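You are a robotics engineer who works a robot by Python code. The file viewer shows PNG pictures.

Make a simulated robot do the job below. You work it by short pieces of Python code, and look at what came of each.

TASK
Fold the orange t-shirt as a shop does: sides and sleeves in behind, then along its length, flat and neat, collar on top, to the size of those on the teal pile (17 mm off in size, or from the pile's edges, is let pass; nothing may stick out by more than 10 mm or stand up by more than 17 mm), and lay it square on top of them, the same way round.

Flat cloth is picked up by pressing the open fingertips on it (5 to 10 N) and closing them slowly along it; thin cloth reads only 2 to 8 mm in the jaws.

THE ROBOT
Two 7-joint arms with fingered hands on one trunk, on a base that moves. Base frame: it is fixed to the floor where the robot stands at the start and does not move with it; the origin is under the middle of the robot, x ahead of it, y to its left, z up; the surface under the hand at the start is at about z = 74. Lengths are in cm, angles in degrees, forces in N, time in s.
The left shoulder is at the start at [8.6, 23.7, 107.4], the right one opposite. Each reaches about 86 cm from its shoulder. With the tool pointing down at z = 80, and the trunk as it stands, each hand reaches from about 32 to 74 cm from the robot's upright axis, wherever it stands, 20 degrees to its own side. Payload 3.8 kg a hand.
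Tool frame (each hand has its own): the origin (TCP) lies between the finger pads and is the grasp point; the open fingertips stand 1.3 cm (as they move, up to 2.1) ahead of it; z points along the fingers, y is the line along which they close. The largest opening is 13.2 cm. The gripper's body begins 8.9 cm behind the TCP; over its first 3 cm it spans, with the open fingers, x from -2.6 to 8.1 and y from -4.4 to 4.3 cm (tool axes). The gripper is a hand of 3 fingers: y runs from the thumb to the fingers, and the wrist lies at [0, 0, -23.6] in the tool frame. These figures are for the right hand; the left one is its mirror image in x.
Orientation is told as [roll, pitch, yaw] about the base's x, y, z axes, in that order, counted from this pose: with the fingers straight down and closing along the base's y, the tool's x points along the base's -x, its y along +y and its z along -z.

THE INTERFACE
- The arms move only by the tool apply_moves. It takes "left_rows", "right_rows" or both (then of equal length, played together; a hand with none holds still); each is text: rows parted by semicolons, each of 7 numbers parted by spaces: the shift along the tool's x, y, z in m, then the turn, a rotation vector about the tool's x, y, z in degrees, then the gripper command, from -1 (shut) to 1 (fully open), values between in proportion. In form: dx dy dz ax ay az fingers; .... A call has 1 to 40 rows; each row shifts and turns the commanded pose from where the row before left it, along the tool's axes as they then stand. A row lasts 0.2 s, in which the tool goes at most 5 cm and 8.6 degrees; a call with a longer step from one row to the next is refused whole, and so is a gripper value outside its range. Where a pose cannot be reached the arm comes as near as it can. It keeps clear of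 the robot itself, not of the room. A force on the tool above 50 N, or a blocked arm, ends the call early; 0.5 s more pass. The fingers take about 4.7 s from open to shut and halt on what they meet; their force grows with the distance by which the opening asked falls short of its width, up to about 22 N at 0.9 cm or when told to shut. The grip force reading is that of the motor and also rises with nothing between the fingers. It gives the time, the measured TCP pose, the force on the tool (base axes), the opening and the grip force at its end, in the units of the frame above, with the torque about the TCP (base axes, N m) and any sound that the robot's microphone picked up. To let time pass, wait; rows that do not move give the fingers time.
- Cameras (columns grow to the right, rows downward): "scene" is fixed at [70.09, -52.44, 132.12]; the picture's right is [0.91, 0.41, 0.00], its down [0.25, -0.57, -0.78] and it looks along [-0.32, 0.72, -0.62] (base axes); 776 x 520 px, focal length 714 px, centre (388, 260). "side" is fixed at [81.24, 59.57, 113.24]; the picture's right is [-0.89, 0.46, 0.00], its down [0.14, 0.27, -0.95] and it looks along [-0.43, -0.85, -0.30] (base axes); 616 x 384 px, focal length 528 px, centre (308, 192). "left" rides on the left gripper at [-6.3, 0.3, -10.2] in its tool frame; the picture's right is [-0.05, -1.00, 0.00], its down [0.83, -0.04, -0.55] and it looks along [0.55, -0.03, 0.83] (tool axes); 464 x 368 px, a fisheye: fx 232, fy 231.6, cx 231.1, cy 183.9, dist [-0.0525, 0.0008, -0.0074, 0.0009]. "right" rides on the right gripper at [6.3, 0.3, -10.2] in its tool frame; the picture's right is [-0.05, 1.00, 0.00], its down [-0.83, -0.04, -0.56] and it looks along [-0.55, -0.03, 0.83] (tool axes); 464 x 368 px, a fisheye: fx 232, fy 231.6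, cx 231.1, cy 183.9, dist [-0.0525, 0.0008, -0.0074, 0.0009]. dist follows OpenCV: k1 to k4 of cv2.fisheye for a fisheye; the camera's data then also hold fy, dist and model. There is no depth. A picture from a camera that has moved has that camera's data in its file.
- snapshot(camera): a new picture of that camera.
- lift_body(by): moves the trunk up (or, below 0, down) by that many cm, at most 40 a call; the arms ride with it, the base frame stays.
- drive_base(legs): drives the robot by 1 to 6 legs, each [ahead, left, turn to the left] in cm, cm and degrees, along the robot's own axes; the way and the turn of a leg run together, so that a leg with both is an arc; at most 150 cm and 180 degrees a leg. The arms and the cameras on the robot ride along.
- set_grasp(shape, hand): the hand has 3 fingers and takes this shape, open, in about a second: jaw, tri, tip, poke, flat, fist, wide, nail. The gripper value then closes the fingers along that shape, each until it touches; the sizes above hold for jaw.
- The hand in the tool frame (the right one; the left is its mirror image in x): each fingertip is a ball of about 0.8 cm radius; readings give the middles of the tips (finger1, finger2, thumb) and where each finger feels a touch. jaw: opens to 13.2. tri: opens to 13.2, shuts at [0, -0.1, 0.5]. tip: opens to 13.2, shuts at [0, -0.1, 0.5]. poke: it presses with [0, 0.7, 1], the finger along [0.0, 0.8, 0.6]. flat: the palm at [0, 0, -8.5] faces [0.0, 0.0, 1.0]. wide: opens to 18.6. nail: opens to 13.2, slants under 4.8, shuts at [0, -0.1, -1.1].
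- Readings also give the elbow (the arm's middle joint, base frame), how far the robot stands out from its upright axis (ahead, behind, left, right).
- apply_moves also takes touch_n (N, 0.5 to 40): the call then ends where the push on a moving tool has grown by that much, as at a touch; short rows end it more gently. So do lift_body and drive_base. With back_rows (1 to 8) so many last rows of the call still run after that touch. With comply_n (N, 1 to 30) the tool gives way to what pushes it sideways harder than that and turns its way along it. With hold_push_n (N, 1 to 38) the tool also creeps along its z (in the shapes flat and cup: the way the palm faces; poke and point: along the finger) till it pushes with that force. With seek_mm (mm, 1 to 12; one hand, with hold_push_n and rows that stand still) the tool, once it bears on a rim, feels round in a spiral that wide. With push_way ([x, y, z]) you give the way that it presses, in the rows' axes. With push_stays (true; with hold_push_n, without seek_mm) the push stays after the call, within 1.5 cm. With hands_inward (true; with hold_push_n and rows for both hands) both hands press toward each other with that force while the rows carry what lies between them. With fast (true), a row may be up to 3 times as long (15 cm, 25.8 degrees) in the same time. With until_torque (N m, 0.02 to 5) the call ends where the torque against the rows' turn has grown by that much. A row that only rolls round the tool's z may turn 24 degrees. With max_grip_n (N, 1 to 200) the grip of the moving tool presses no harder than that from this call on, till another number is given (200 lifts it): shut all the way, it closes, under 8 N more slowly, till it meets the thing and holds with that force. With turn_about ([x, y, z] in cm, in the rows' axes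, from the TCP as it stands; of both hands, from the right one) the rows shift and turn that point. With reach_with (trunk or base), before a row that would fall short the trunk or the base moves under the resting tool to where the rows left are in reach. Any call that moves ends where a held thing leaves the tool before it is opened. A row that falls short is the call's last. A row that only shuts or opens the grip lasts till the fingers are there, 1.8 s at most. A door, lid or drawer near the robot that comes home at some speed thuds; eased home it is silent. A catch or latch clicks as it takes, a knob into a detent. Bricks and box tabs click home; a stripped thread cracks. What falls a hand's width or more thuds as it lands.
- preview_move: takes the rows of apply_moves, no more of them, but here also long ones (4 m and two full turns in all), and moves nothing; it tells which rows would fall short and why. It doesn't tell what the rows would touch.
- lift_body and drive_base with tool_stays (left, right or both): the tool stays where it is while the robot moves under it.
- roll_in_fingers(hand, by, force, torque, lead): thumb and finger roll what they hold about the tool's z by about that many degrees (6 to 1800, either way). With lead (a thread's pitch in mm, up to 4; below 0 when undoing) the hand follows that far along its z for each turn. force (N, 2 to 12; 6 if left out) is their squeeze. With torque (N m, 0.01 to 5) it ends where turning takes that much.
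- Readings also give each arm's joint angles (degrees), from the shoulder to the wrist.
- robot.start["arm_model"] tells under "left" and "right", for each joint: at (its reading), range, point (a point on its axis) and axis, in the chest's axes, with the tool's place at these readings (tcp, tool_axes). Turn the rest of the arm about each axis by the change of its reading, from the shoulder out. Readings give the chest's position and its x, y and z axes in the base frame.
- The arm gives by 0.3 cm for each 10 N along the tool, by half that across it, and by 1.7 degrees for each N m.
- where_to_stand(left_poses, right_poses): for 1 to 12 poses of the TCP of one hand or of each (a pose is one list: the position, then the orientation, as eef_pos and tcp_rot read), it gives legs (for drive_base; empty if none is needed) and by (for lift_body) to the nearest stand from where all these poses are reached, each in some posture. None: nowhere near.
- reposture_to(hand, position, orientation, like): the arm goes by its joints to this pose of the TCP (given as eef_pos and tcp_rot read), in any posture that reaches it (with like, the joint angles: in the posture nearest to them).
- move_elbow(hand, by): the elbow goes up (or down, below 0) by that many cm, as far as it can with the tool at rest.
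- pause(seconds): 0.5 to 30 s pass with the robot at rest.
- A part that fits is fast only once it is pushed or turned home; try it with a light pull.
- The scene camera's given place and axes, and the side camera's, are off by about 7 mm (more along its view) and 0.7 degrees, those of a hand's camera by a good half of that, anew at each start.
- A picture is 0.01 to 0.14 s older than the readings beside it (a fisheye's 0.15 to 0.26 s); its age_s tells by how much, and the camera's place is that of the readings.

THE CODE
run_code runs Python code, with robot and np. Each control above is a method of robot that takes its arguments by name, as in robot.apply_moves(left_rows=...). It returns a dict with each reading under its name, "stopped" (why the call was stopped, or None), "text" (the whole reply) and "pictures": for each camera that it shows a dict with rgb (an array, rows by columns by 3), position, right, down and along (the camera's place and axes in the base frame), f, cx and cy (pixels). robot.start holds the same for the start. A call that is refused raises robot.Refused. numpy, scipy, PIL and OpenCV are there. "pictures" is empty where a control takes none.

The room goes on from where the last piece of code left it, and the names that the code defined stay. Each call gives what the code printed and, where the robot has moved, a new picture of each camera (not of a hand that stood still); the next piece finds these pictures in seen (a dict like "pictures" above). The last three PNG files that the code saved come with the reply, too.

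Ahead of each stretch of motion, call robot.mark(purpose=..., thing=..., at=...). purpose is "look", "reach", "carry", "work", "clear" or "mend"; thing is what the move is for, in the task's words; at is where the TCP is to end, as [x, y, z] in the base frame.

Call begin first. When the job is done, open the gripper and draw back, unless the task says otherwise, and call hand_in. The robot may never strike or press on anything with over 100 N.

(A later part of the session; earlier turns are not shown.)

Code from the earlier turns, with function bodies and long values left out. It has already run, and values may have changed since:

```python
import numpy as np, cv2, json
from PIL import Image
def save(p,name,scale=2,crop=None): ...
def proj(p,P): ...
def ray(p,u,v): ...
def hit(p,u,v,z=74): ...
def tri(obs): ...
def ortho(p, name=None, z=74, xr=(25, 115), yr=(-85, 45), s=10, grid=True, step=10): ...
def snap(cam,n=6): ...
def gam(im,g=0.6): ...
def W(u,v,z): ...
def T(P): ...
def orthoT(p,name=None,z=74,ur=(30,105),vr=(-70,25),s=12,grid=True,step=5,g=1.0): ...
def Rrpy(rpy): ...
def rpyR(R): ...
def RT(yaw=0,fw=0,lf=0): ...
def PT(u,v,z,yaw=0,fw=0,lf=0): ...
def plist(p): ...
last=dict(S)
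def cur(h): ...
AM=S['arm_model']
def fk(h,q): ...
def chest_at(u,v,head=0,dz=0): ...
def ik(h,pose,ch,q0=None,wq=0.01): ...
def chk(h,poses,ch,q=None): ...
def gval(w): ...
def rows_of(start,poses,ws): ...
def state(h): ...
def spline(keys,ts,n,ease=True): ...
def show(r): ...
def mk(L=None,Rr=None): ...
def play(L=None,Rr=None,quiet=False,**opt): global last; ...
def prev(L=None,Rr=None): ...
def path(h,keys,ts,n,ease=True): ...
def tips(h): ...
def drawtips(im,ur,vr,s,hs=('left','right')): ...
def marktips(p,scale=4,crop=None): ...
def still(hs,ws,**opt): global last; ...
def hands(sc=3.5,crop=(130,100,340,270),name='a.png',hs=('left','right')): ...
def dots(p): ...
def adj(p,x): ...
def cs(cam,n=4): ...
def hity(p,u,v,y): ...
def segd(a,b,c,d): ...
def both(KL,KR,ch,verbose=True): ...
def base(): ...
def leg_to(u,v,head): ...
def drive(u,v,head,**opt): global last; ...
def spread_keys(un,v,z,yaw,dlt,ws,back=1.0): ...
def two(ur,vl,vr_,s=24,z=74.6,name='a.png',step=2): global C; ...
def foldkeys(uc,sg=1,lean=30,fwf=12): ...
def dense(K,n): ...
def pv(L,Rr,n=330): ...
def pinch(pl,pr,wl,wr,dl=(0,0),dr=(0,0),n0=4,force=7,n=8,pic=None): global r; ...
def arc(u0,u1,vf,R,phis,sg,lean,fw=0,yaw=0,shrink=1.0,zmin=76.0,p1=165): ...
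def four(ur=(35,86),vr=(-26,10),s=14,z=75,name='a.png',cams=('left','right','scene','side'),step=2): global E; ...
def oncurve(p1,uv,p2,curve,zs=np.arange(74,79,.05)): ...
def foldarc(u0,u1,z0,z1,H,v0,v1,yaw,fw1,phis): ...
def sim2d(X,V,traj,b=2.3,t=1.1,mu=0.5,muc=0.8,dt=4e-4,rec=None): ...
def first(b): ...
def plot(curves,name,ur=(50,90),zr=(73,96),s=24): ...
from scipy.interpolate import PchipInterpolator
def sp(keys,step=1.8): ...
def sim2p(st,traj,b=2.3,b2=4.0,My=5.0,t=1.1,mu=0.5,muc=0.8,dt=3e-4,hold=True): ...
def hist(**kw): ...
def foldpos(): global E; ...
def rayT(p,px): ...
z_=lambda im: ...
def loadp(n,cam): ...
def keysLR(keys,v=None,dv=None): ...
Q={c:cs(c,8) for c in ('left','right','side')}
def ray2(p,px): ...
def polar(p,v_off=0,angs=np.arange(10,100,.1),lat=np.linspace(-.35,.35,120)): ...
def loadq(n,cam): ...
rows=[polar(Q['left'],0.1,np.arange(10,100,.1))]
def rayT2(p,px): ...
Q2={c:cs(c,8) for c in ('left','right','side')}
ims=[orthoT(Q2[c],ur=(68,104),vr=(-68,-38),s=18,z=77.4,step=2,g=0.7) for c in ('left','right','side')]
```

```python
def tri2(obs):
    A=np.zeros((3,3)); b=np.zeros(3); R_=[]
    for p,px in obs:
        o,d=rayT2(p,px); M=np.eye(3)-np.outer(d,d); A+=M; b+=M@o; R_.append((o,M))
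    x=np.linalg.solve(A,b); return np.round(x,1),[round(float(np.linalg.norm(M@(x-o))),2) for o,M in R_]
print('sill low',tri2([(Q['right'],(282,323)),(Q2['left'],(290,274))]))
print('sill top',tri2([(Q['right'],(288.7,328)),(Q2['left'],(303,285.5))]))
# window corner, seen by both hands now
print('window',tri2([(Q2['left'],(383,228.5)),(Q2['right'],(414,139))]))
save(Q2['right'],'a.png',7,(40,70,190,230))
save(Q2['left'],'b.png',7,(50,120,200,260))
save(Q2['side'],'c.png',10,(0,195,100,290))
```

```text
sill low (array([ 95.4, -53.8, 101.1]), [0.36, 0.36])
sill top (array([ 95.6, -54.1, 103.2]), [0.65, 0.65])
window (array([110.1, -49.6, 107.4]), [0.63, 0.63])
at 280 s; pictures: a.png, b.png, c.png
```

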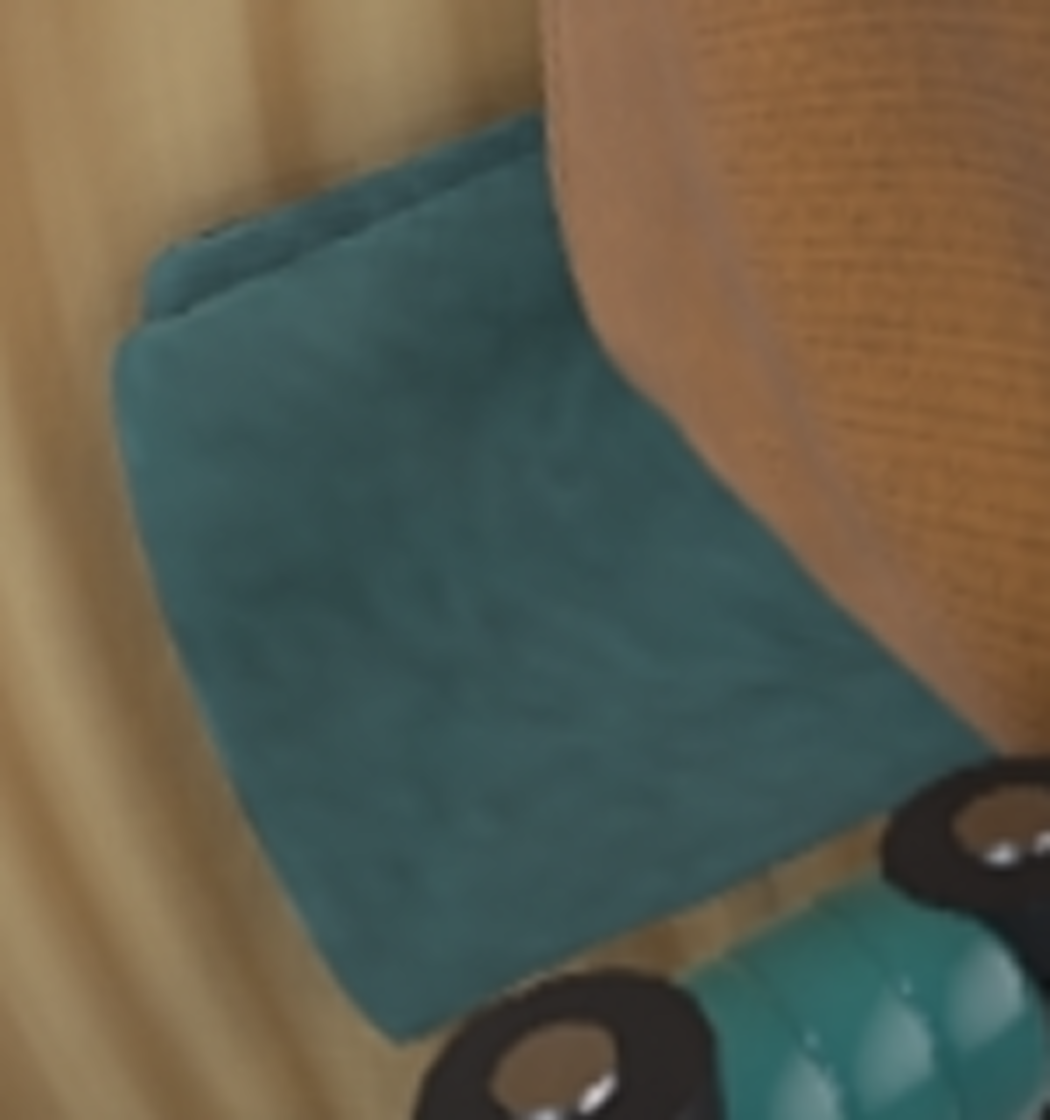

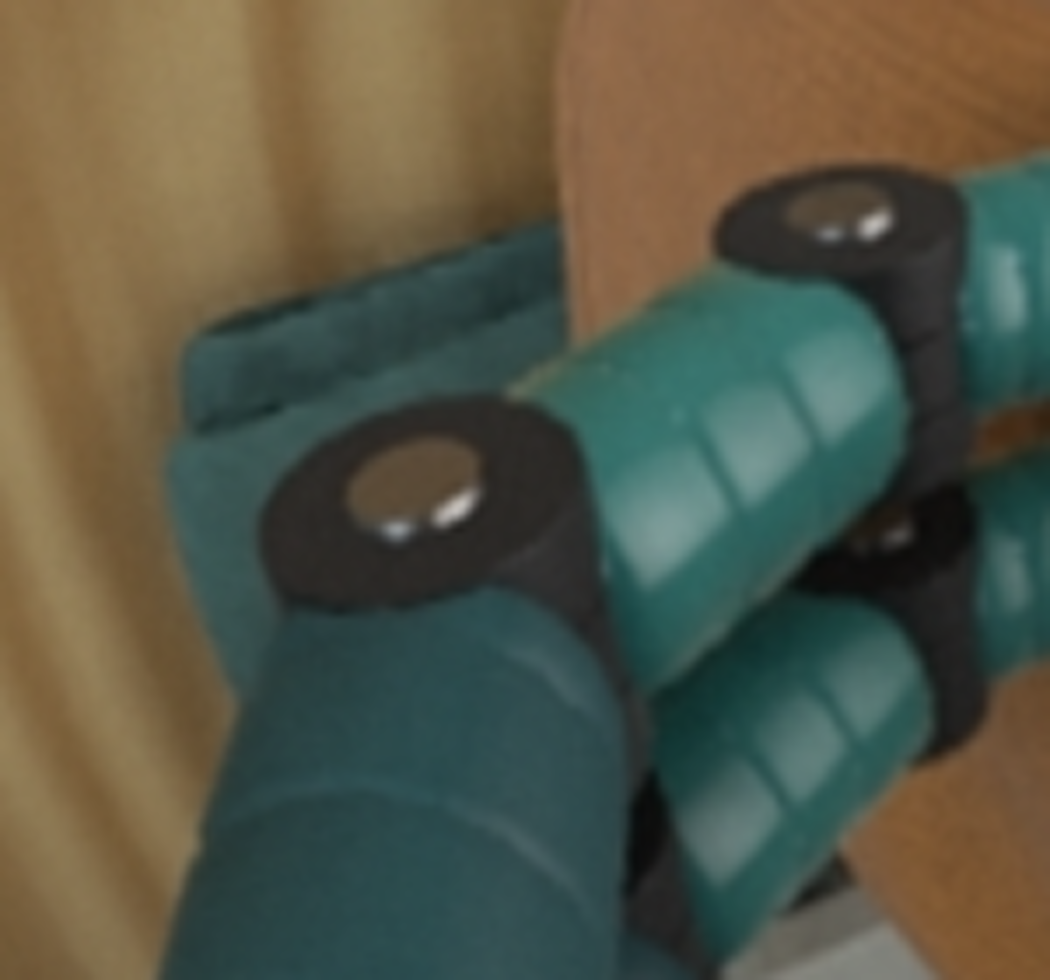

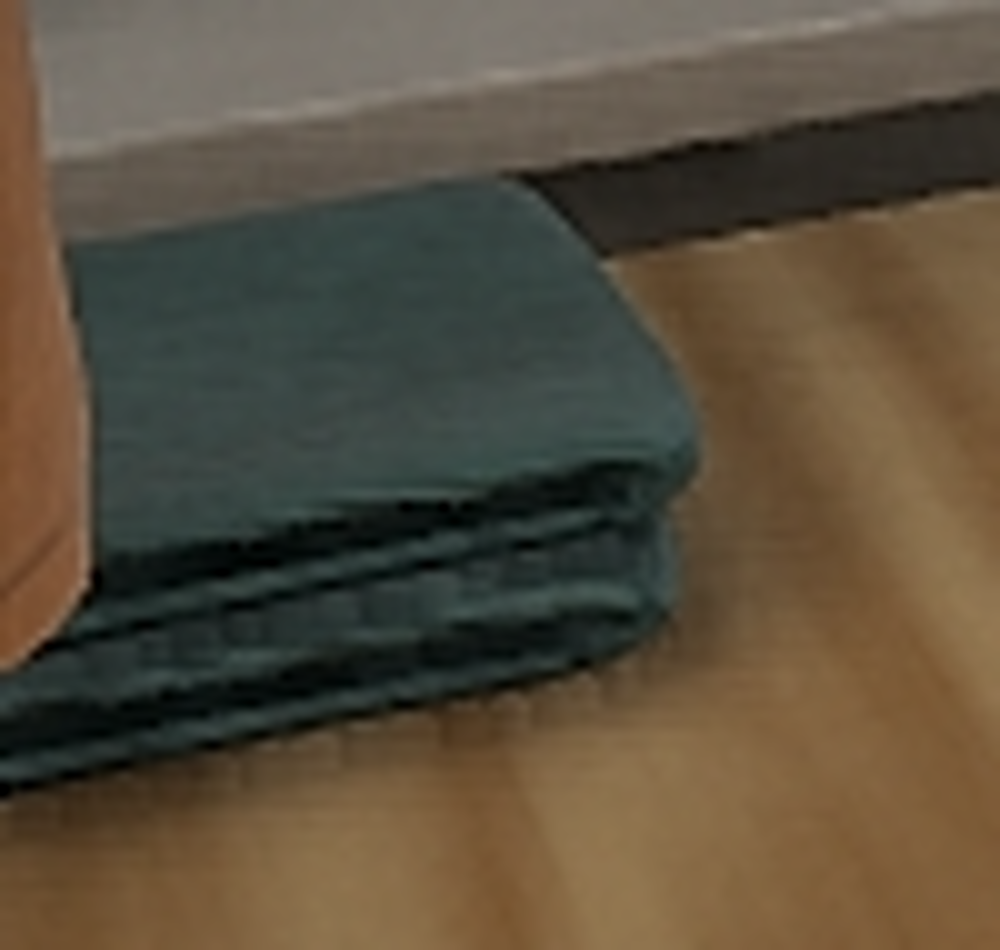

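```python
def rayS(p,px):
    o=np.array(T(p['position'])); q=np.array(T(hit(p,px[0],px[1],0.))); return o,(q-o)/np.linalg.norm(q-o)
for px in [(0,262),(5,258),(9.3,253),(0,254),(7,246)]:
    o,d=rayS(Q2['side'],px); print(px,[np.round(o+d*(v-o[1])/d[1],1) for v in (-35,-38,-42,-46)])
for px in [(0,392-8),(10,380),(29,360)]:
    o,d=rayS(Q['side'],px); print('old',px,[np.round(o+d*(v-o[1])/d[1],1) for v in (-2.3,-5,-9)])
for px in [(118,75),(120,100),(126,120),(140,135)]:
    o,d=rayT2(Q2['right'],px); print('r',px,[np.round(o+d*(z-o[2])/d[2],1) for z in (80,82)])
for px in [(131,150),(130,125),(135,108),(146,98)]:
    o,d=rayT2(Q2['left'],px); print('l',px,[np.round(o+d*(z-o[2])/d[2],1) for z in (80,82)])
def sim2l(traj,N=20,b=2.5,b2=4.0,My=7.0,mu=0.7,zf=77.9,dt=3e-4,curl=0.):
    g=981.; EI=g*b**3; K2=g*b2**3; k=1.2e6; ay=My*g/K2
    p=traj[0]; X=np.stack([np.full(N,p[0]),p[1]-np.arange(N)*1.],1); V=np.zeros_like(X); P=np.zeros(N-2); out=[]
    for j in range(len(traj)-1):
        ns=int(0.2/dt)
        for i in range(ns):
            f=(i+1)/ns; p=traj[j]*(1-f)+traj[j+1]*f
            d=X[1:]-X[:-1]; l=np.sqrt((d*d).sum(1)); e=d/l[:,None]; n=np.stack([-e[:,1],e[:,0]],1)
            F=np.zeros_like(X); F[:,1]=-g; dv=V[1:]-V[:-1]
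            fs=(k*(l-1)+60*(dv*e).sum(1))[:,None]*e
            th=np.arctan2(e[:-1,0]*e[1:,1]-e[:-1,1]*e[1:,0],(e[:-1]*e[1:]).sum(1)); om=(dv*n).sum(1)
            P[:]=np.clip(P,th-ay,th+ay); M=EI*th+K2*(th-P)+50*(om[1:]-om[:-1])
            tq=np.zeros(N-1); tq[:-1]+=M; tq[1:]-=M; fs=fs-tq[:,None]*n
            F[:-1]+=fs; F[1:]-=fs; V+=dt*(F-4*V)
            zn=X[:,1]+dt*V[:,1]; pen=np.clip((zf-zn)/dt,0,None); pen=np.minimum(pen,np.abs(V[:,1])+1)
            V[:,1]+=pen; V[:,0]-=np.sign(V[:,0])*np.minimum(np.abs(V[:,0]),mu*pen)
            X+=dt*V; a=np.radians(p[2]); X[0]=p[:2]; V[0]=0; X[1]=p[:2]+np.array([np.sin(a),-np.cos(a)]); V[1]=0
        out.append(X.copy())
    return out
for fw in (38,60,80):
    o=sim2l(np.array([[85,101,0]]+[[85,101,fw]]*6),zf=0); print(fw,np.round(o[-1][-1]-[85,101],1))
```

```text
(0, 262) [array([ 86.1, -35. ,  80. ]), array([ 86. , -38. ,  78.8]), array([ 85.9, -42. ,  77.2]), array([ 85.9, -46. ,  75.6])]
(5, 258) [array([ 85.4, -35. ,  80.4]), array([ 85.3, -38. ,  79.3]), array([ 85.2, -42. ,  77.7]), array([ 85. , -46. ,  76.2])]
(9.3, 253) [array([ 84.7, -35. ,  81.1]), array([ 84.6, -38. ,  79.9]), array([ 84.4, -42. ,  78.4]), array([ 84.3, -46. ,  76.9])]
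(0, 254) [array([ 85.9, -35. ,  81.2]), array([ 85.8, -38. ,  80.1]), array([ 85.7, -42. ,  78.6]), array([ 85.6, -46. ,  77. ])]
(7, 246) [array([ 84.8, -35. ,  82.2]), array([ 84.7, -38. ,  81.1]), array([ 84.6, -42. ,  79.7]), array([ 84.4, -46. ,  78.2])]
old (0, 384) [array([88.7, -2.3, 80.4]), array([88.7, -5. , 78.7]), array([88.8, -9. , 76.1])]
old (10, 380) [array([87.8, -2.3, 80.5]), array([87.8, -5. , 78.8]), array([87.8, -9. , 76.2])]
old (29, 360) [array([85.9, -2.3, 82. ]), array([85.8, -5. , 80.4]), array([85.7, -9. , 78. ])]
r (118, 75) [array([ 83.8, -42.2,  80. ]), array([ 83.4, -42.2,  82. ])]
r (120, 100) [array([ 83.5, -45.5,  80. ]), array([ 83.2, -45.2,  82. ])]
r (126, 120) [array([ 83.8, -48.3,  80. ]), array([ 83.4, -47.9,  82. ])]
r (140, 135) [array([ 85.3, -51. ,  80. ]), array([ 84.8, -50.3,  82. ])]
l (131, 150) [array([ 84.3, -41.9,  80. ]), array([ 83.9, -41. ,  82. ])]
l (130, 125) [array([ 84.6, -38.4,  80. ]), array([ 84.2, -37.7,  82. ])]
l (135, 108) [array([ 85.5, -36.2,  80. ]), array([ 85. , -35.7,  82. ])]
l (146, 98) [array([ 87.1, -35.2,  80. ]), array([ 86.5, -34.7,  82. ])]
38 [  1.6 -18.9]
60 [  2.1 -18.5]
80 [  2.4 -18.1]
at 280 s; pictures: none, as the robot has not moved
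```

```python
def tr3(keys,step=1.6):
    keys=np.array(keys,float); d=np.r_[0,np.cumsum(np.linalg.norm(np.diff(keys[:,:2],axis=0),axis=1))]
    n=int(np.ceil(d[-1]/step)); t_=PchipInterpolator(d,keys)(np.linspace(0,d[-1],n+1))
    return np.vstack([[[*t_[0,:2],0]],[t_[0]]*4,t_,t_[-1]])
C_={'circle':[(93,99,80),(93,97.6,80),(88,96,70),(82,91.5,55),(78,85,40),(76.7,80.5,28)],
 'diag':[(93,99,80),(93,97.6,80),(90.5,95.5,75),(85,90,60),(80,84.5,42),(76.7,80.5,28)],
 'feed':[(93,99,80),(93,97.6,80),(91,96,78),(90,93,72),(87,89,62),(81,84,45),(76.7,80.5,28)],
 'feed2':[(93,99,80),(93,97.6,80),(88,96,72),(85.5,93,62),(84,88,52),(80.5,83.5,40),(76.7,80.5,28)],
 'feed3':[(93,99,80),(93,97.6,80),(88,96,72),(82,91,58),(80,86,48),(79,82,38),(76.7,80.5,28)]}
for kw in (dict(b=2.3,My=6,mu=.5),dict(b=2.3,My=6,mu=.9),dict(b=3,My=12,mu=.5),dict(b=3,My=12,mu=.9)):
  for k_,c in C_.items():
    o=sim2l(tr3(c),N=22,**kw); e=np.array([x[-1,0] for x in o[4:]]); print(kw,k_,'start %.1f max %.1f end %.1f'%(e[0],e.max(),e[-1]),'zmax',o[-1][6:,1].max().round(1))
    if kw['My']==6 and kw['mu']==.9 and k_ in('feed','feed2'): plot(o[4:],{'feed':'a.png','feed2':'b.png'}[k_],ur=(70,104),zr=(76,101))
```

```text
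{'b': 2.3, 'My': 6, 'mu': 0.5} circle start 94.7 max 95.1 end 95.0 zmax 78.3
{'b': 2.3, 'My': 6, 'mu': 0.5} diag start 94.7 max 95.1 end 95.0 zmax 78.3
{'b': 2.3, 'My': 6, 'mu': 0.5} feed start 94.7 max 95.1 end 95.0 zmax 78.3
{'b': 2.3, 'My': 6, 'mu': 0.5} feed2 start 94.7 max 95.1 end 95.1 zmax 78.2
{'b': 2.3, 'My': 6, 'mu': 0.5} feed3 start 94.7 max 95.1 end 95.0 zmax 78.3
{'b': 2.3, 'My': 6, 'mu': 0.9} circle start 94.7 max 95.1 end 95.1 zmax 78.3
{'b': 2.3, 'My': 6, 'mu': 0.9} diag start 94.7 max 95.1 end 95.0 zmax 78.3
{'b': 2.3, 'My': 6, 'mu': 0.9} feed start 94.7 max 95.1 end 95.0 zmax 78.3
{'b': 2.3, 'My': 6, 'mu': 0.9} feed2 start 94.7 max 95.1 end 95.1 zmax 78.2
{'b': 2.3, 'My': 6, 'mu': 0.9} feed3 start 94.7 max 95.1 end 95.1 zmax 78.3
{'b': 3, 'My': 12, 'mu': 0.5} circle start 95.5 max 96.6 end 94.9 zmax 77.9
{'b': 3, 'My': 12, 'mu': 0.5} diag start 95.5 max 98.6 end 96.8 zmax 78.1
{'b': 3, 'My': 12, 'mu': 0.5} feed start 95.5 max 99.3 end 96.8 zmax 78.1
{'b': 3, 'My': 12, 'mu': 0.5} feed2 start 95.5 max 97.9 end 96.8 zmax 78.1
{'b': 3, 'My': 12, 'mu': 0.5} feed3 start 95.5 max 96.6 end 95.0 zmax 77.9
{'b': 3, 'My': 12, 'mu': 0.9} circle start 95.5 max 96.5 end 94.6 zmax 77.9
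{'b': 3, 'My': 12, 'mu': 0.9} diag start 95.5 max 97.6 end 96.9 zmax 78.0
{'b': 3, 'My': 12, 'mu': 0.9} feed start 95.5 max 99.0 end 96.9 zmax 78.0
{'b': 3, 'My': 12, 'mu': 0.9} feed2 start 95.5 max 97.1 end 96.7 zmax 78.2
{'b': 3, 'My': 12, 'mu': 0.9} feed3 start 95.5 max 96.5 end 94.6 zmax 77.9
at 280 s; pictures: a.png, b.png
```

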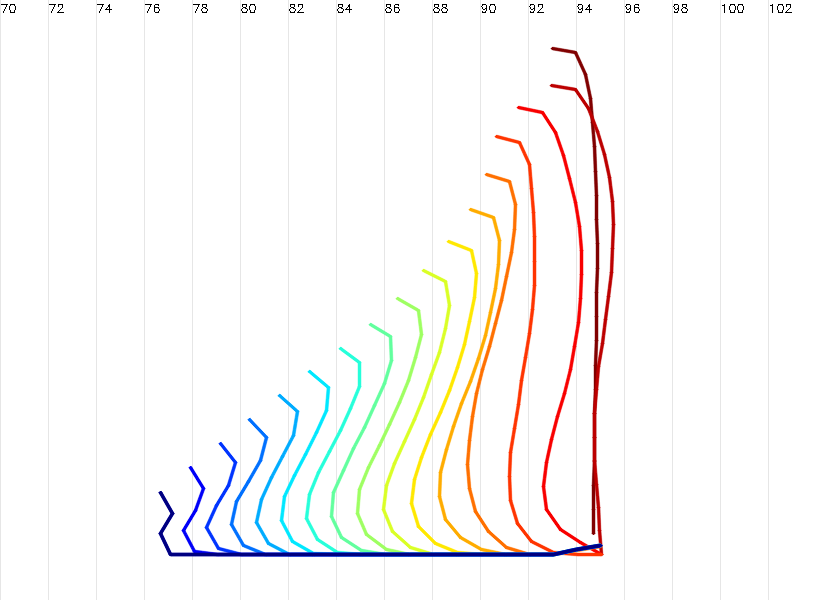

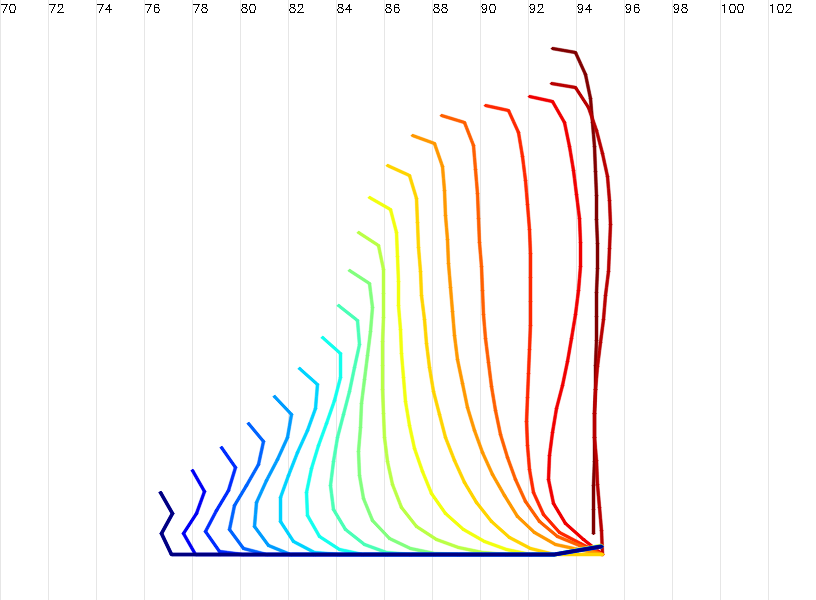

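```python
def KK(keys,v,dv=6.25,du=0.2):
    v=np.broadcast_to(v,len(keys))
    return [[k[0]+du,vv+dv,k[1],90,k[2],0,0] for k,vv in zip(keys,v)],[[k[0]-du,vv-dv,k[1],-90,k[2],0,0] for k,vv in zip(keys,v)]
kl,kr=KK([(87.5,101,58),(90.5,100.2,78)],[-49,-53.5])
L=path('left',kl,[.5,1],14); Rr=path('right',kr,[.5,1],14)
kl2,kr2=KK([(93,98.5,80),(92.5,97,79),(90.5,95.5,75),(85,90,60),(80,84.5,42),(76.7,80.5,28),(76.7,79.5,20)],-53.4)
t=pv(np.vstack([L,kl2]),np.vstack([Rr,kr2]),600)
b_=base(); both([L[-1]]+kl2,[Rr[-1]]+kr2,chest_at(*b_))
print(np.array(AM['left']['range']).T, np.array(AM['right']['range']).T)
```

```text
every row is in reach
  L [ 121   29  -90   81 -162   74  100] 0.0 R [ 72  43 -25 104   3 -67  50] 0.0 gap 13
  L [ 123   26  -98   73 -162   68  107] 0.0 R [ 72  41 -26  98  -1 -60  52] 0.0 gap 13
  L [ 123   26  -99   74 -162   69  108] 0.0 R [ 70  41 -26  99  -2 -60  52] 0.0 gap 13
  L [ 123   27  -98   79 -158   71  107] 0.0 R [ 69  42 -26 103   2 -65  51] 0.0 gap 13
  L [ 122   29  -95   87 -145   74  103] 0.0 R [ 66  43 -26 110  13 -79  49] 0.0 gap 13
  L [ 119   30  -91   88 -129   74   96] 0.0 R [ 66  43 -25 111  27 -92  48] 0.0 gap 13
  L [ 116   29  -88   84 -116   74   88] 0.0 R [  66   41  -25  108   36 -100   46] 0.0 gap 13
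  L [ 114   27  -85   76 -108   74   79] 0.0 R [  69   40  -25  100   41 -103   44] 0.0 gap 13
[[ -66.  -23. -147.    2. -164. -115. -172.]
 [ 170.  147.  147.  144.  164.  115.  172.]] [[ -66.  -23. -147.    2. -164. -115. -172.]
 [ 170.  147.  147.  144.  164.  115.  172.]]
at 280 s; pictures: scene, side
```

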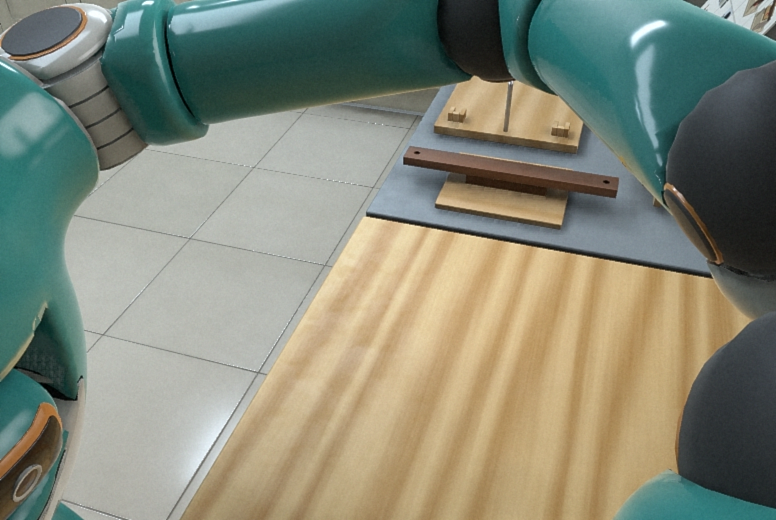

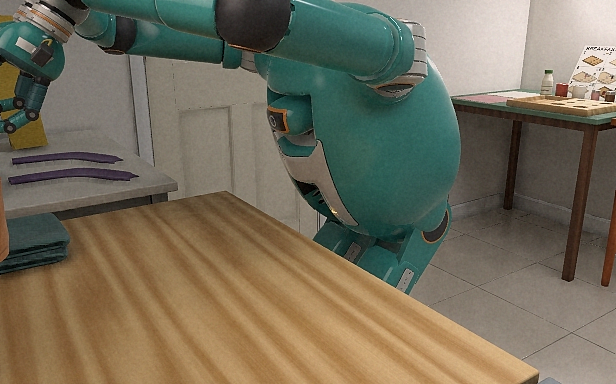

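```python
play(L,Rr)
print(last['left_elbow'],last['right_elbow'])
Q3={c:cs(c,8) for c in ('left','right','side')}
Image.fromarray(np.hstack([cv2.resize(gam(Q3[c]['rgb'],.8),None,fx=2,fy=2,interpolation=cv2.INTER_CUBIC) for c in ('left','right')])).save('b.png')
ims=[orthoT(Q3[c],ur=(78,104),vr=(-68,-38),s=22,z=77.4,step=2,g=0.7) for c in ('left','right')]
Image.fromarray(np.hstack(ims)).save('a.png')
```

```text
t 283.1 stopped None
  left [ 90.7 -47.3 100.3  90.2  78.   -0.1] w 0.87 gf 22.6 F [-0.2, -0.5, -0.5] q [122, 28, -91, 79, -161, 73, 102]
  right [ 90.3 -59.8 100.2 -90.1  78.   -0.3] w 1.08 gf 21.9 F [-0.1, 1.5, -0.1] q [94, 64, -64, 105, 9, -63, 84]
   > stops so far: 2
[59.39, -13.31, 111.9] [59.69, -78.39, 105.39]
at 283 s; pictures: scene, right, left, side, b.png, a.png
```

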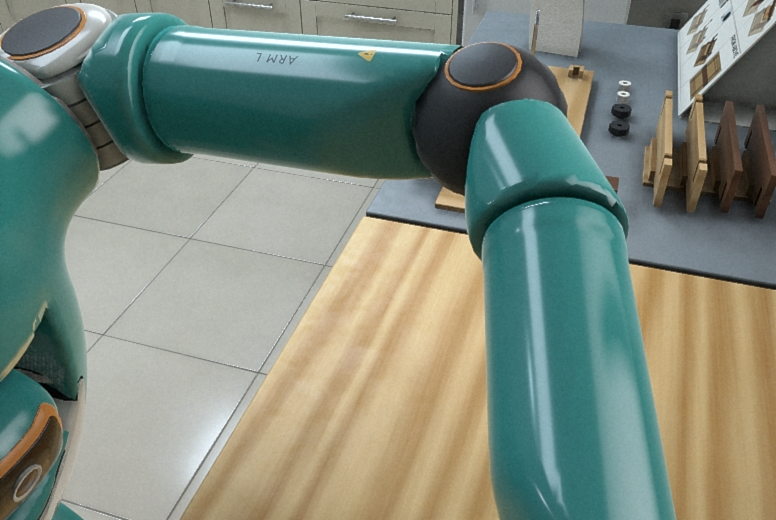

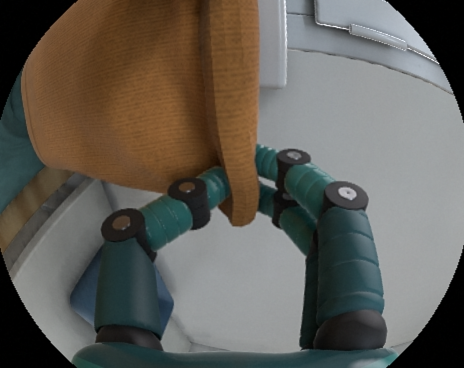

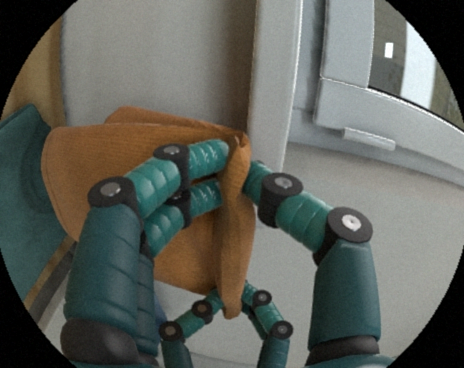

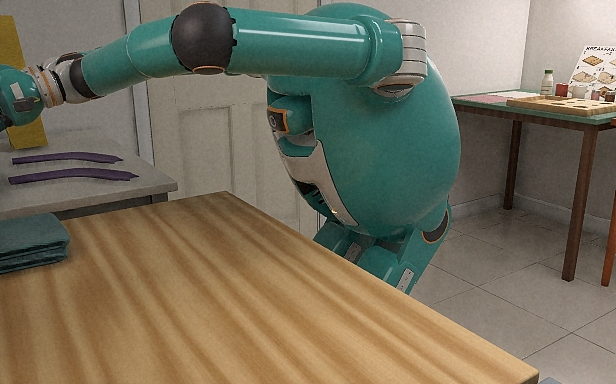

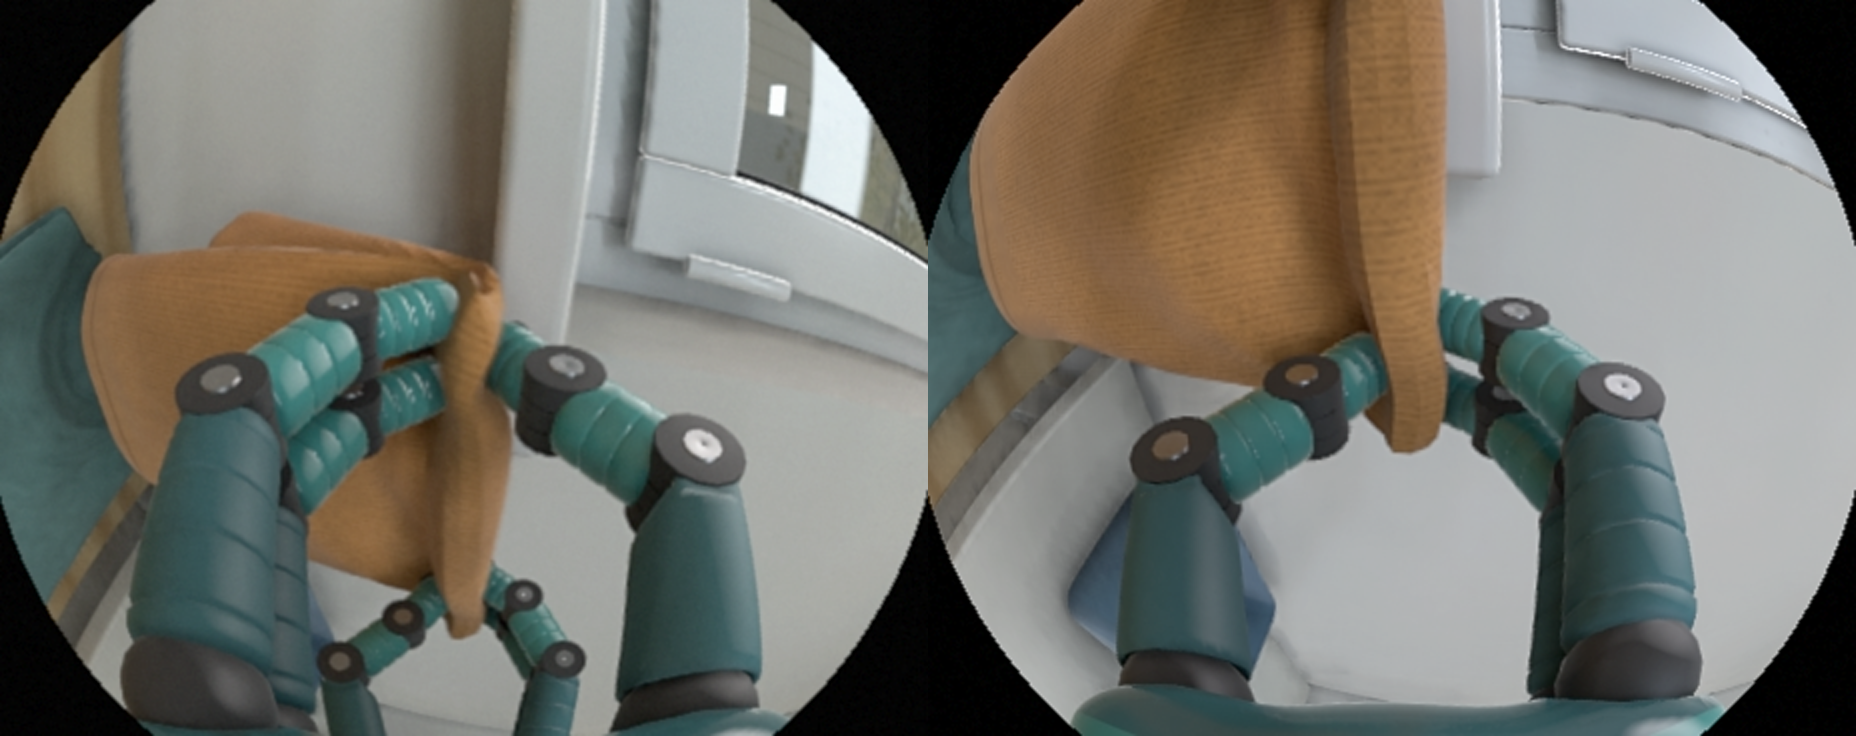

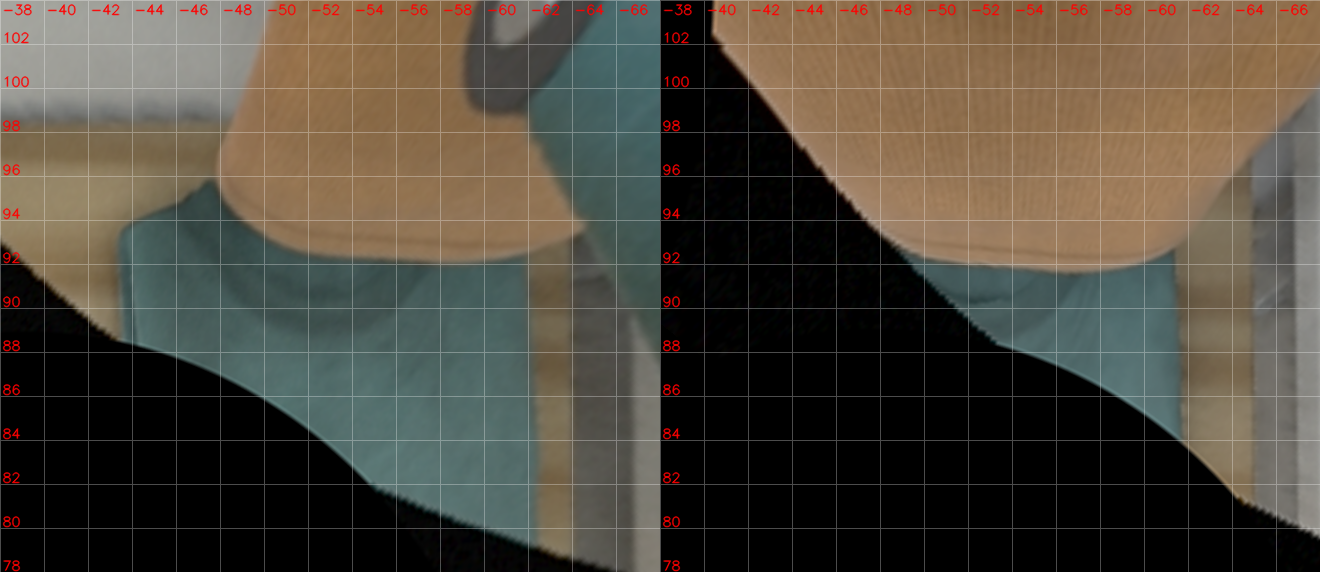

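```python
print('top corner',tri2([(Q['right'],(288.7,328)),(Q2['left'],(303,285.5)),(Q3['right'],(286,87.5))]))
print('stereo',tri2([(Q2['left'],(303,285.5)),(Q3['right'],(286,87.5))]), tri2([(Q2['left'],(290,274)),(Q3['left'],(256.5,228))]))
for p,px in ((Q3['left'],(254,60)),(Q3['left'],(250,120)),(Q3['left'],(298,60)),(Q2['left'],(347,60)),(Q2['left'],(335,140)),(Q2['left'],(381,60))):
    o,d=rayT2(p,px); s_=d[2]/d[0]; print(px,np.round(o,1),'slope %.3f'%s_,'z at 94,95,96',np.round(o[2]+s_*(np.array([94,95,96])-o[0]),2))
print([l for l in last['text'].split('\n') if 'tips' in l])
save(Q3['left'],'a.png',6,(180,110,340,240))
```

```text
top corner (array([ 96.6, -56. , 102.9]), [0.71, 0.69, 0.11])
stereo (array([ 97.2, -56.3, 103.2]), [0.23, 0.23]) (array([ 95.4, -54.5, 101.7]), [0.6, 0.6])
(254, 60) [ 80.6 -40.9 102.1] slope -0.114 z at 94,95,96 [100.6  100.49 100.37]
(250, 120) [ 80.6 -40.9 102.1] slope -0.109 z at 94,95,96 [100.67 100.56 100.45]
(298, 60) [ 80.6 -40.9 102.1] slope 0.070 z at 94,95,96 [103.05 103.12 103.19]
(347, 60) [ 78.1 -29.  108.9] slope -0.451 z at 94,95,96 [101.73 101.28 100.83]
(335, 140) [ 78.1 -29.  108.9] slope -0.436 z at 94,95,96 [101.96 101.53 101.09]
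(381, 60) [ 78.1 -29.  108.9] slope -0.285 z at 94,95,96 [104.36 104.08 103.79]
['left_fingertips: [[-1.2, 0.95, 0.23], [1.23, 0.95, 0.43], [0.01, -0.98, 0.24]]', 'right_fingertips: [[1.24, 1.19, 0.52], [-1.22, 1.13, 0.45], [0.02, -0.73, 0.03]]']
at 283 s; pictures: a.png
```

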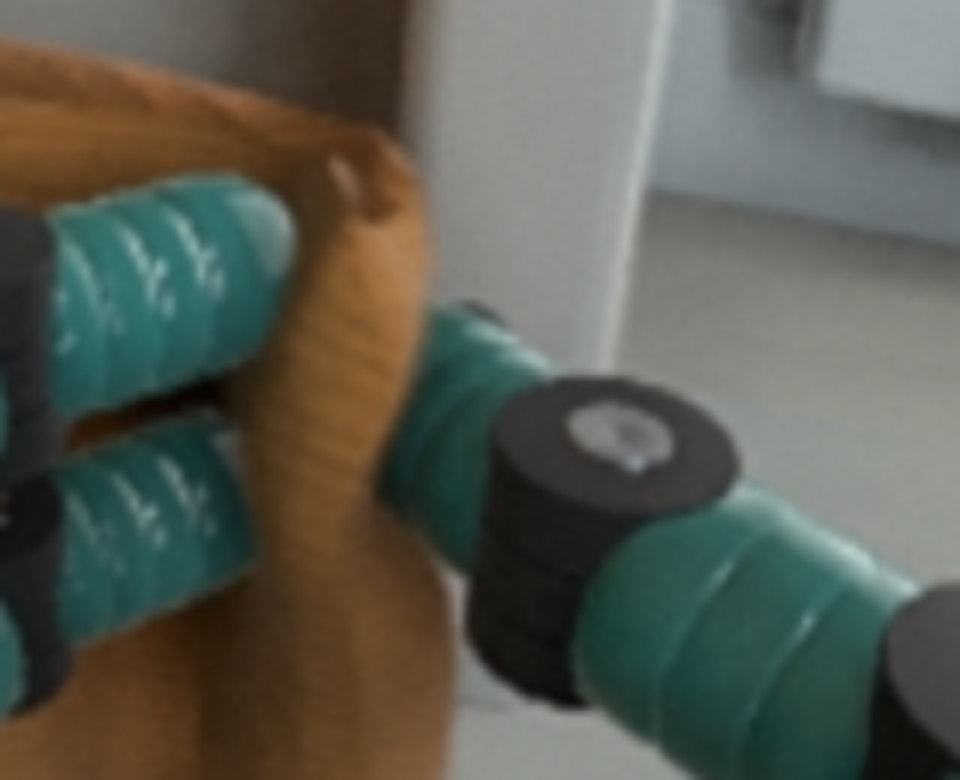

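```python
kl,kr=KK([(93.0,99.2,80),(93.8,98.0,81),(93.0,96.7,80),(91.0,95.0,76)],[-53.0,-52.8,-52.8,-52.85],du=0.1)
L=path('left',kl,[.3,.52,.72,1],11); Rr=path('right',kr,[.3,.52,.72,1],11)
print(np.round(L[:,[0,1,2,4]],1))
t=pv(L,Rr)
if 'every row' in t:
    play(L,Rr)
    def lookpile(z=77.4,ur=(72,104)):
        global Q4
        Q4={c:cs(c,8) for c in ('left','right','side')}
        Image.fromarray(np.hstack([cv2.resize(gam(Q4[c]['rgb'],.8),None,fx=2,fy=2,interpolation=cv2.INTER_CUBIC) for c in ('left','right')])).save('b.png')
        ims=[orthoT(Q4[c],ur=ur,vr=(-68,-38),s=22,z=z,step=2,g=0.7) for c in ('left','right')]
        Image.fromarray(np.hstack(ims)).save('a.png')
    lookpile()
```

```text
[[ 91.  -47.2 100.2  78.2]
 [ 91.7 -47.1 100.   78.8]
 [ 92.6 -46.9  99.6  79.5]
 [ 93.2 -46.7  99.1  80.2]
 [ 93.8 -46.6  98.5  80.8]
 [ 93.9 -46.6  97.8  80.9]
 [ 93.3 -46.6  97.   80.3]
 [ 92.7 -46.6  96.3  79.4]
 [ 92.  -46.6  95.6  77.8]
 [ 91.4 -46.6  95.2  76.6]
 [ 91.1 -46.6  95.   76. ]]
   every row is in reach
t 288.5 stopped None
  left [ 91.1 -46.5  94.9  89.7  75.8  -0.2] w 0.87 gf 22.4 F [-0.1, -0.9, -0.4] q [127, 25, -108, 77, -155, 67, 114]
  right [ 90.9 -59.1  95.  -90.   75.8   0.4] w 1.08 gf 22.3 F [0.2, 1.4, -0.3] q [90, 60, -65, 102, 6, -61, 86]
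   > stops so far: 2
at 289 s; pictures: scene, right, left, side, b.png, a.png
```

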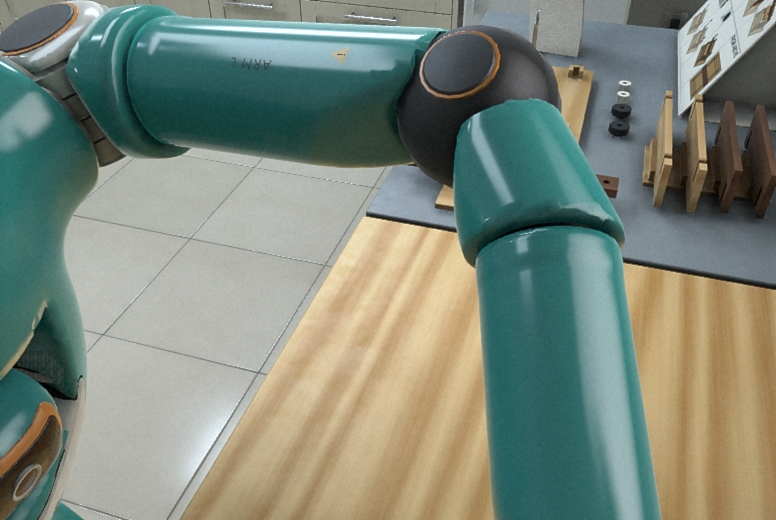

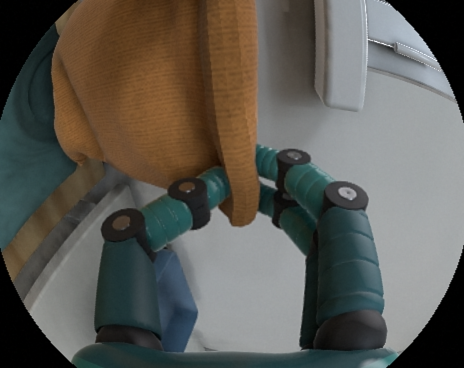

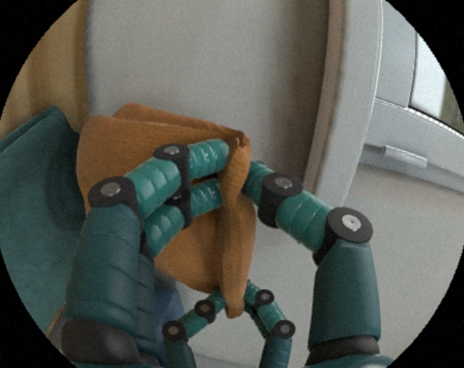

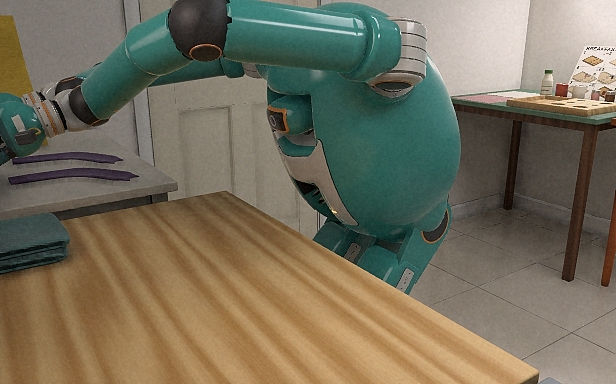

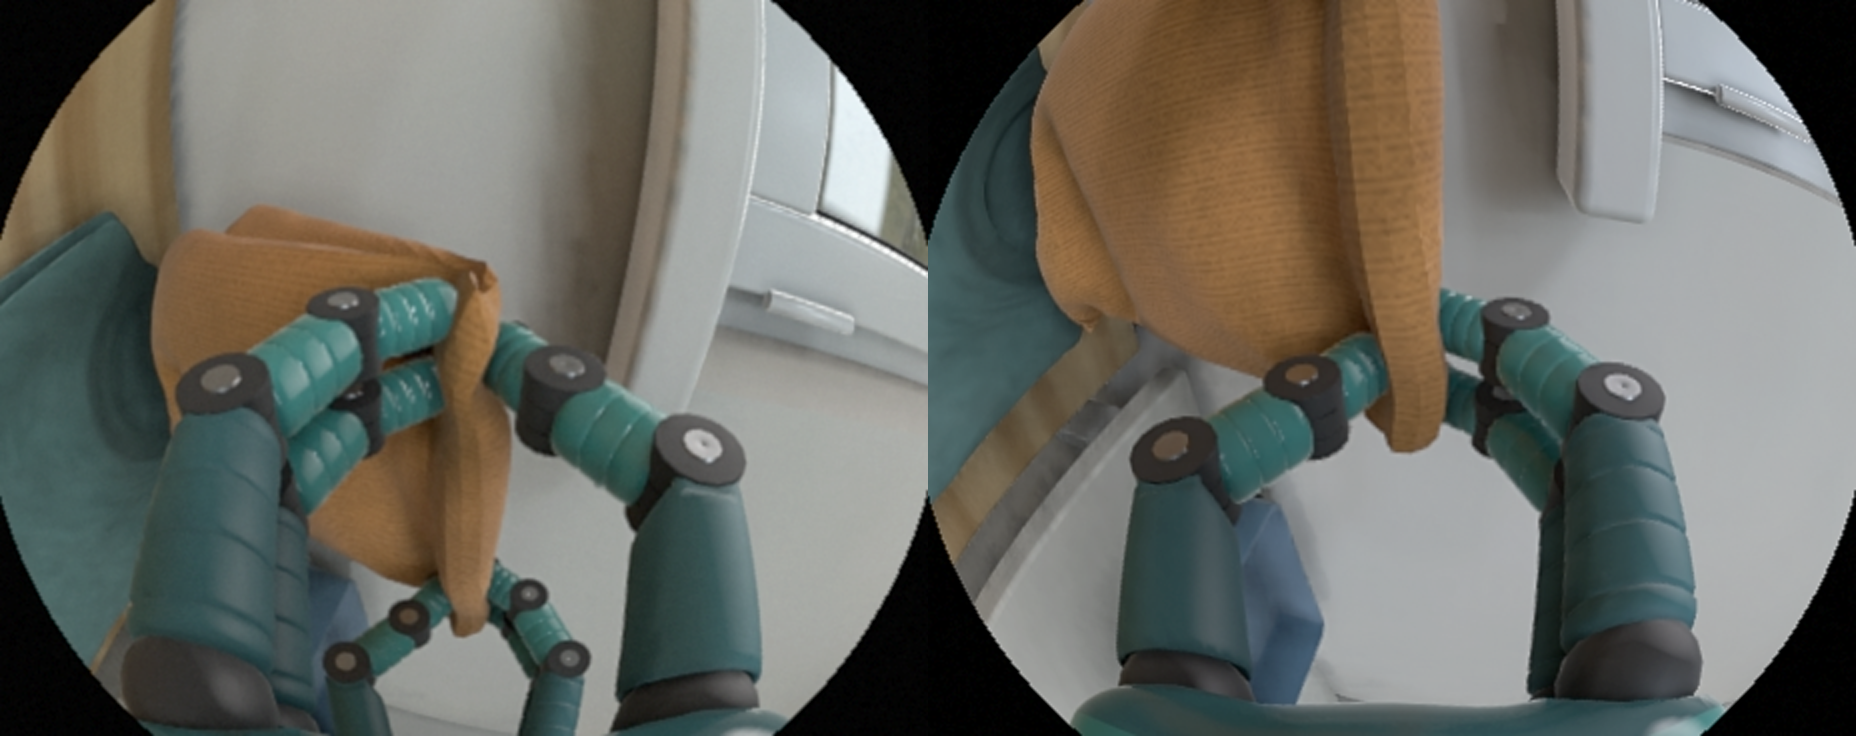

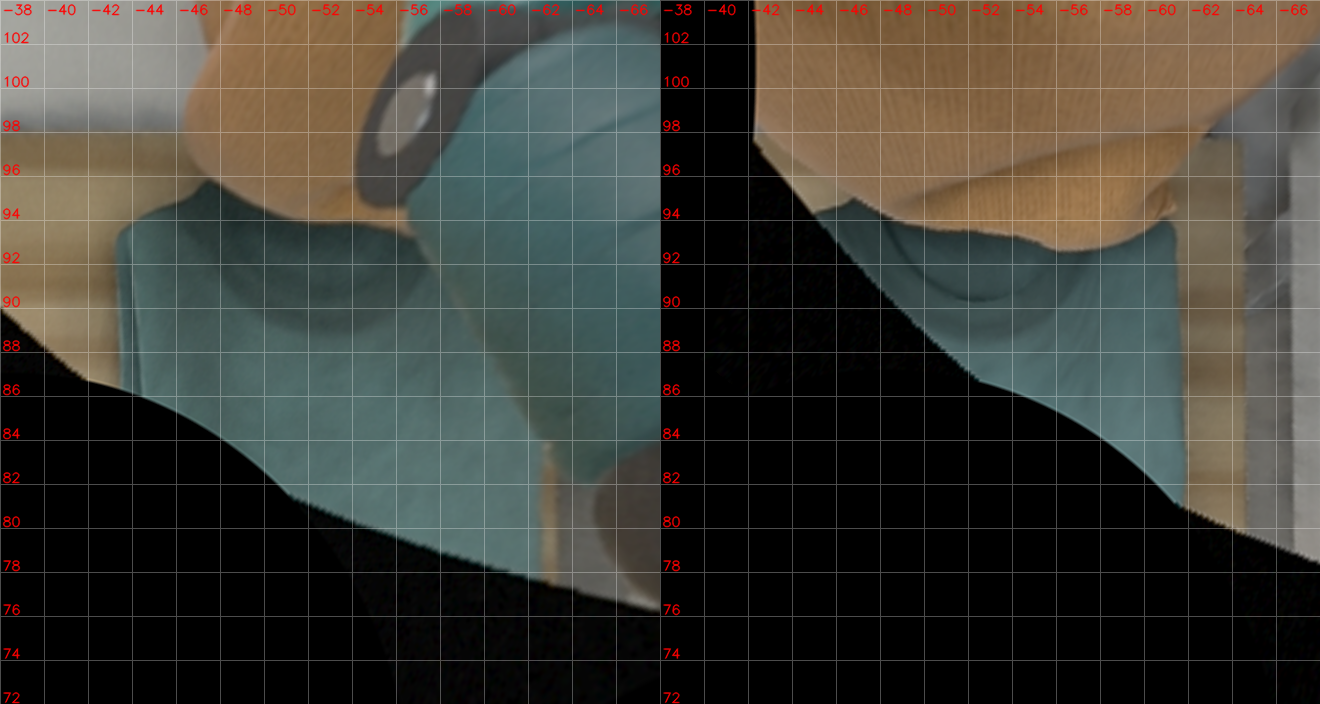

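```python
kl,kr=KK([(86.3,93.0,64),(82.5,88.0,50)],[-53.0,-53.15],du=0.1)
L=path('left',kl,[.48,1],9); Rr=path('right',kr,[.48,1],9)
t=pv(L,Rr)
if 'every row' in t:
    play(L,Rr); lookpile()
    save(Q4['side'],'c.png',6,(0,140,160,290))
```

```text
every row is in reach
t 291.2 stopped None
  left [ 82.6 -47.   87.9  89.9  50.3   0.2] w 0.84 gf 21.6 F [0.1, -0.7, -0.2] q [127, 28, -102, 87, -130, 68, 103]
  right [ 82.4 -59.5  87.9 -90.   50.4  -0.2] w 1.08 gf 22.1 F [-0.2, 1.2, -0.5] q [92, 65, -66, 112, 35, -70, 77]
   > stops so far: 2
at 291 s; pictures: scene, right, left, side, b.png, a.png, c.png
```

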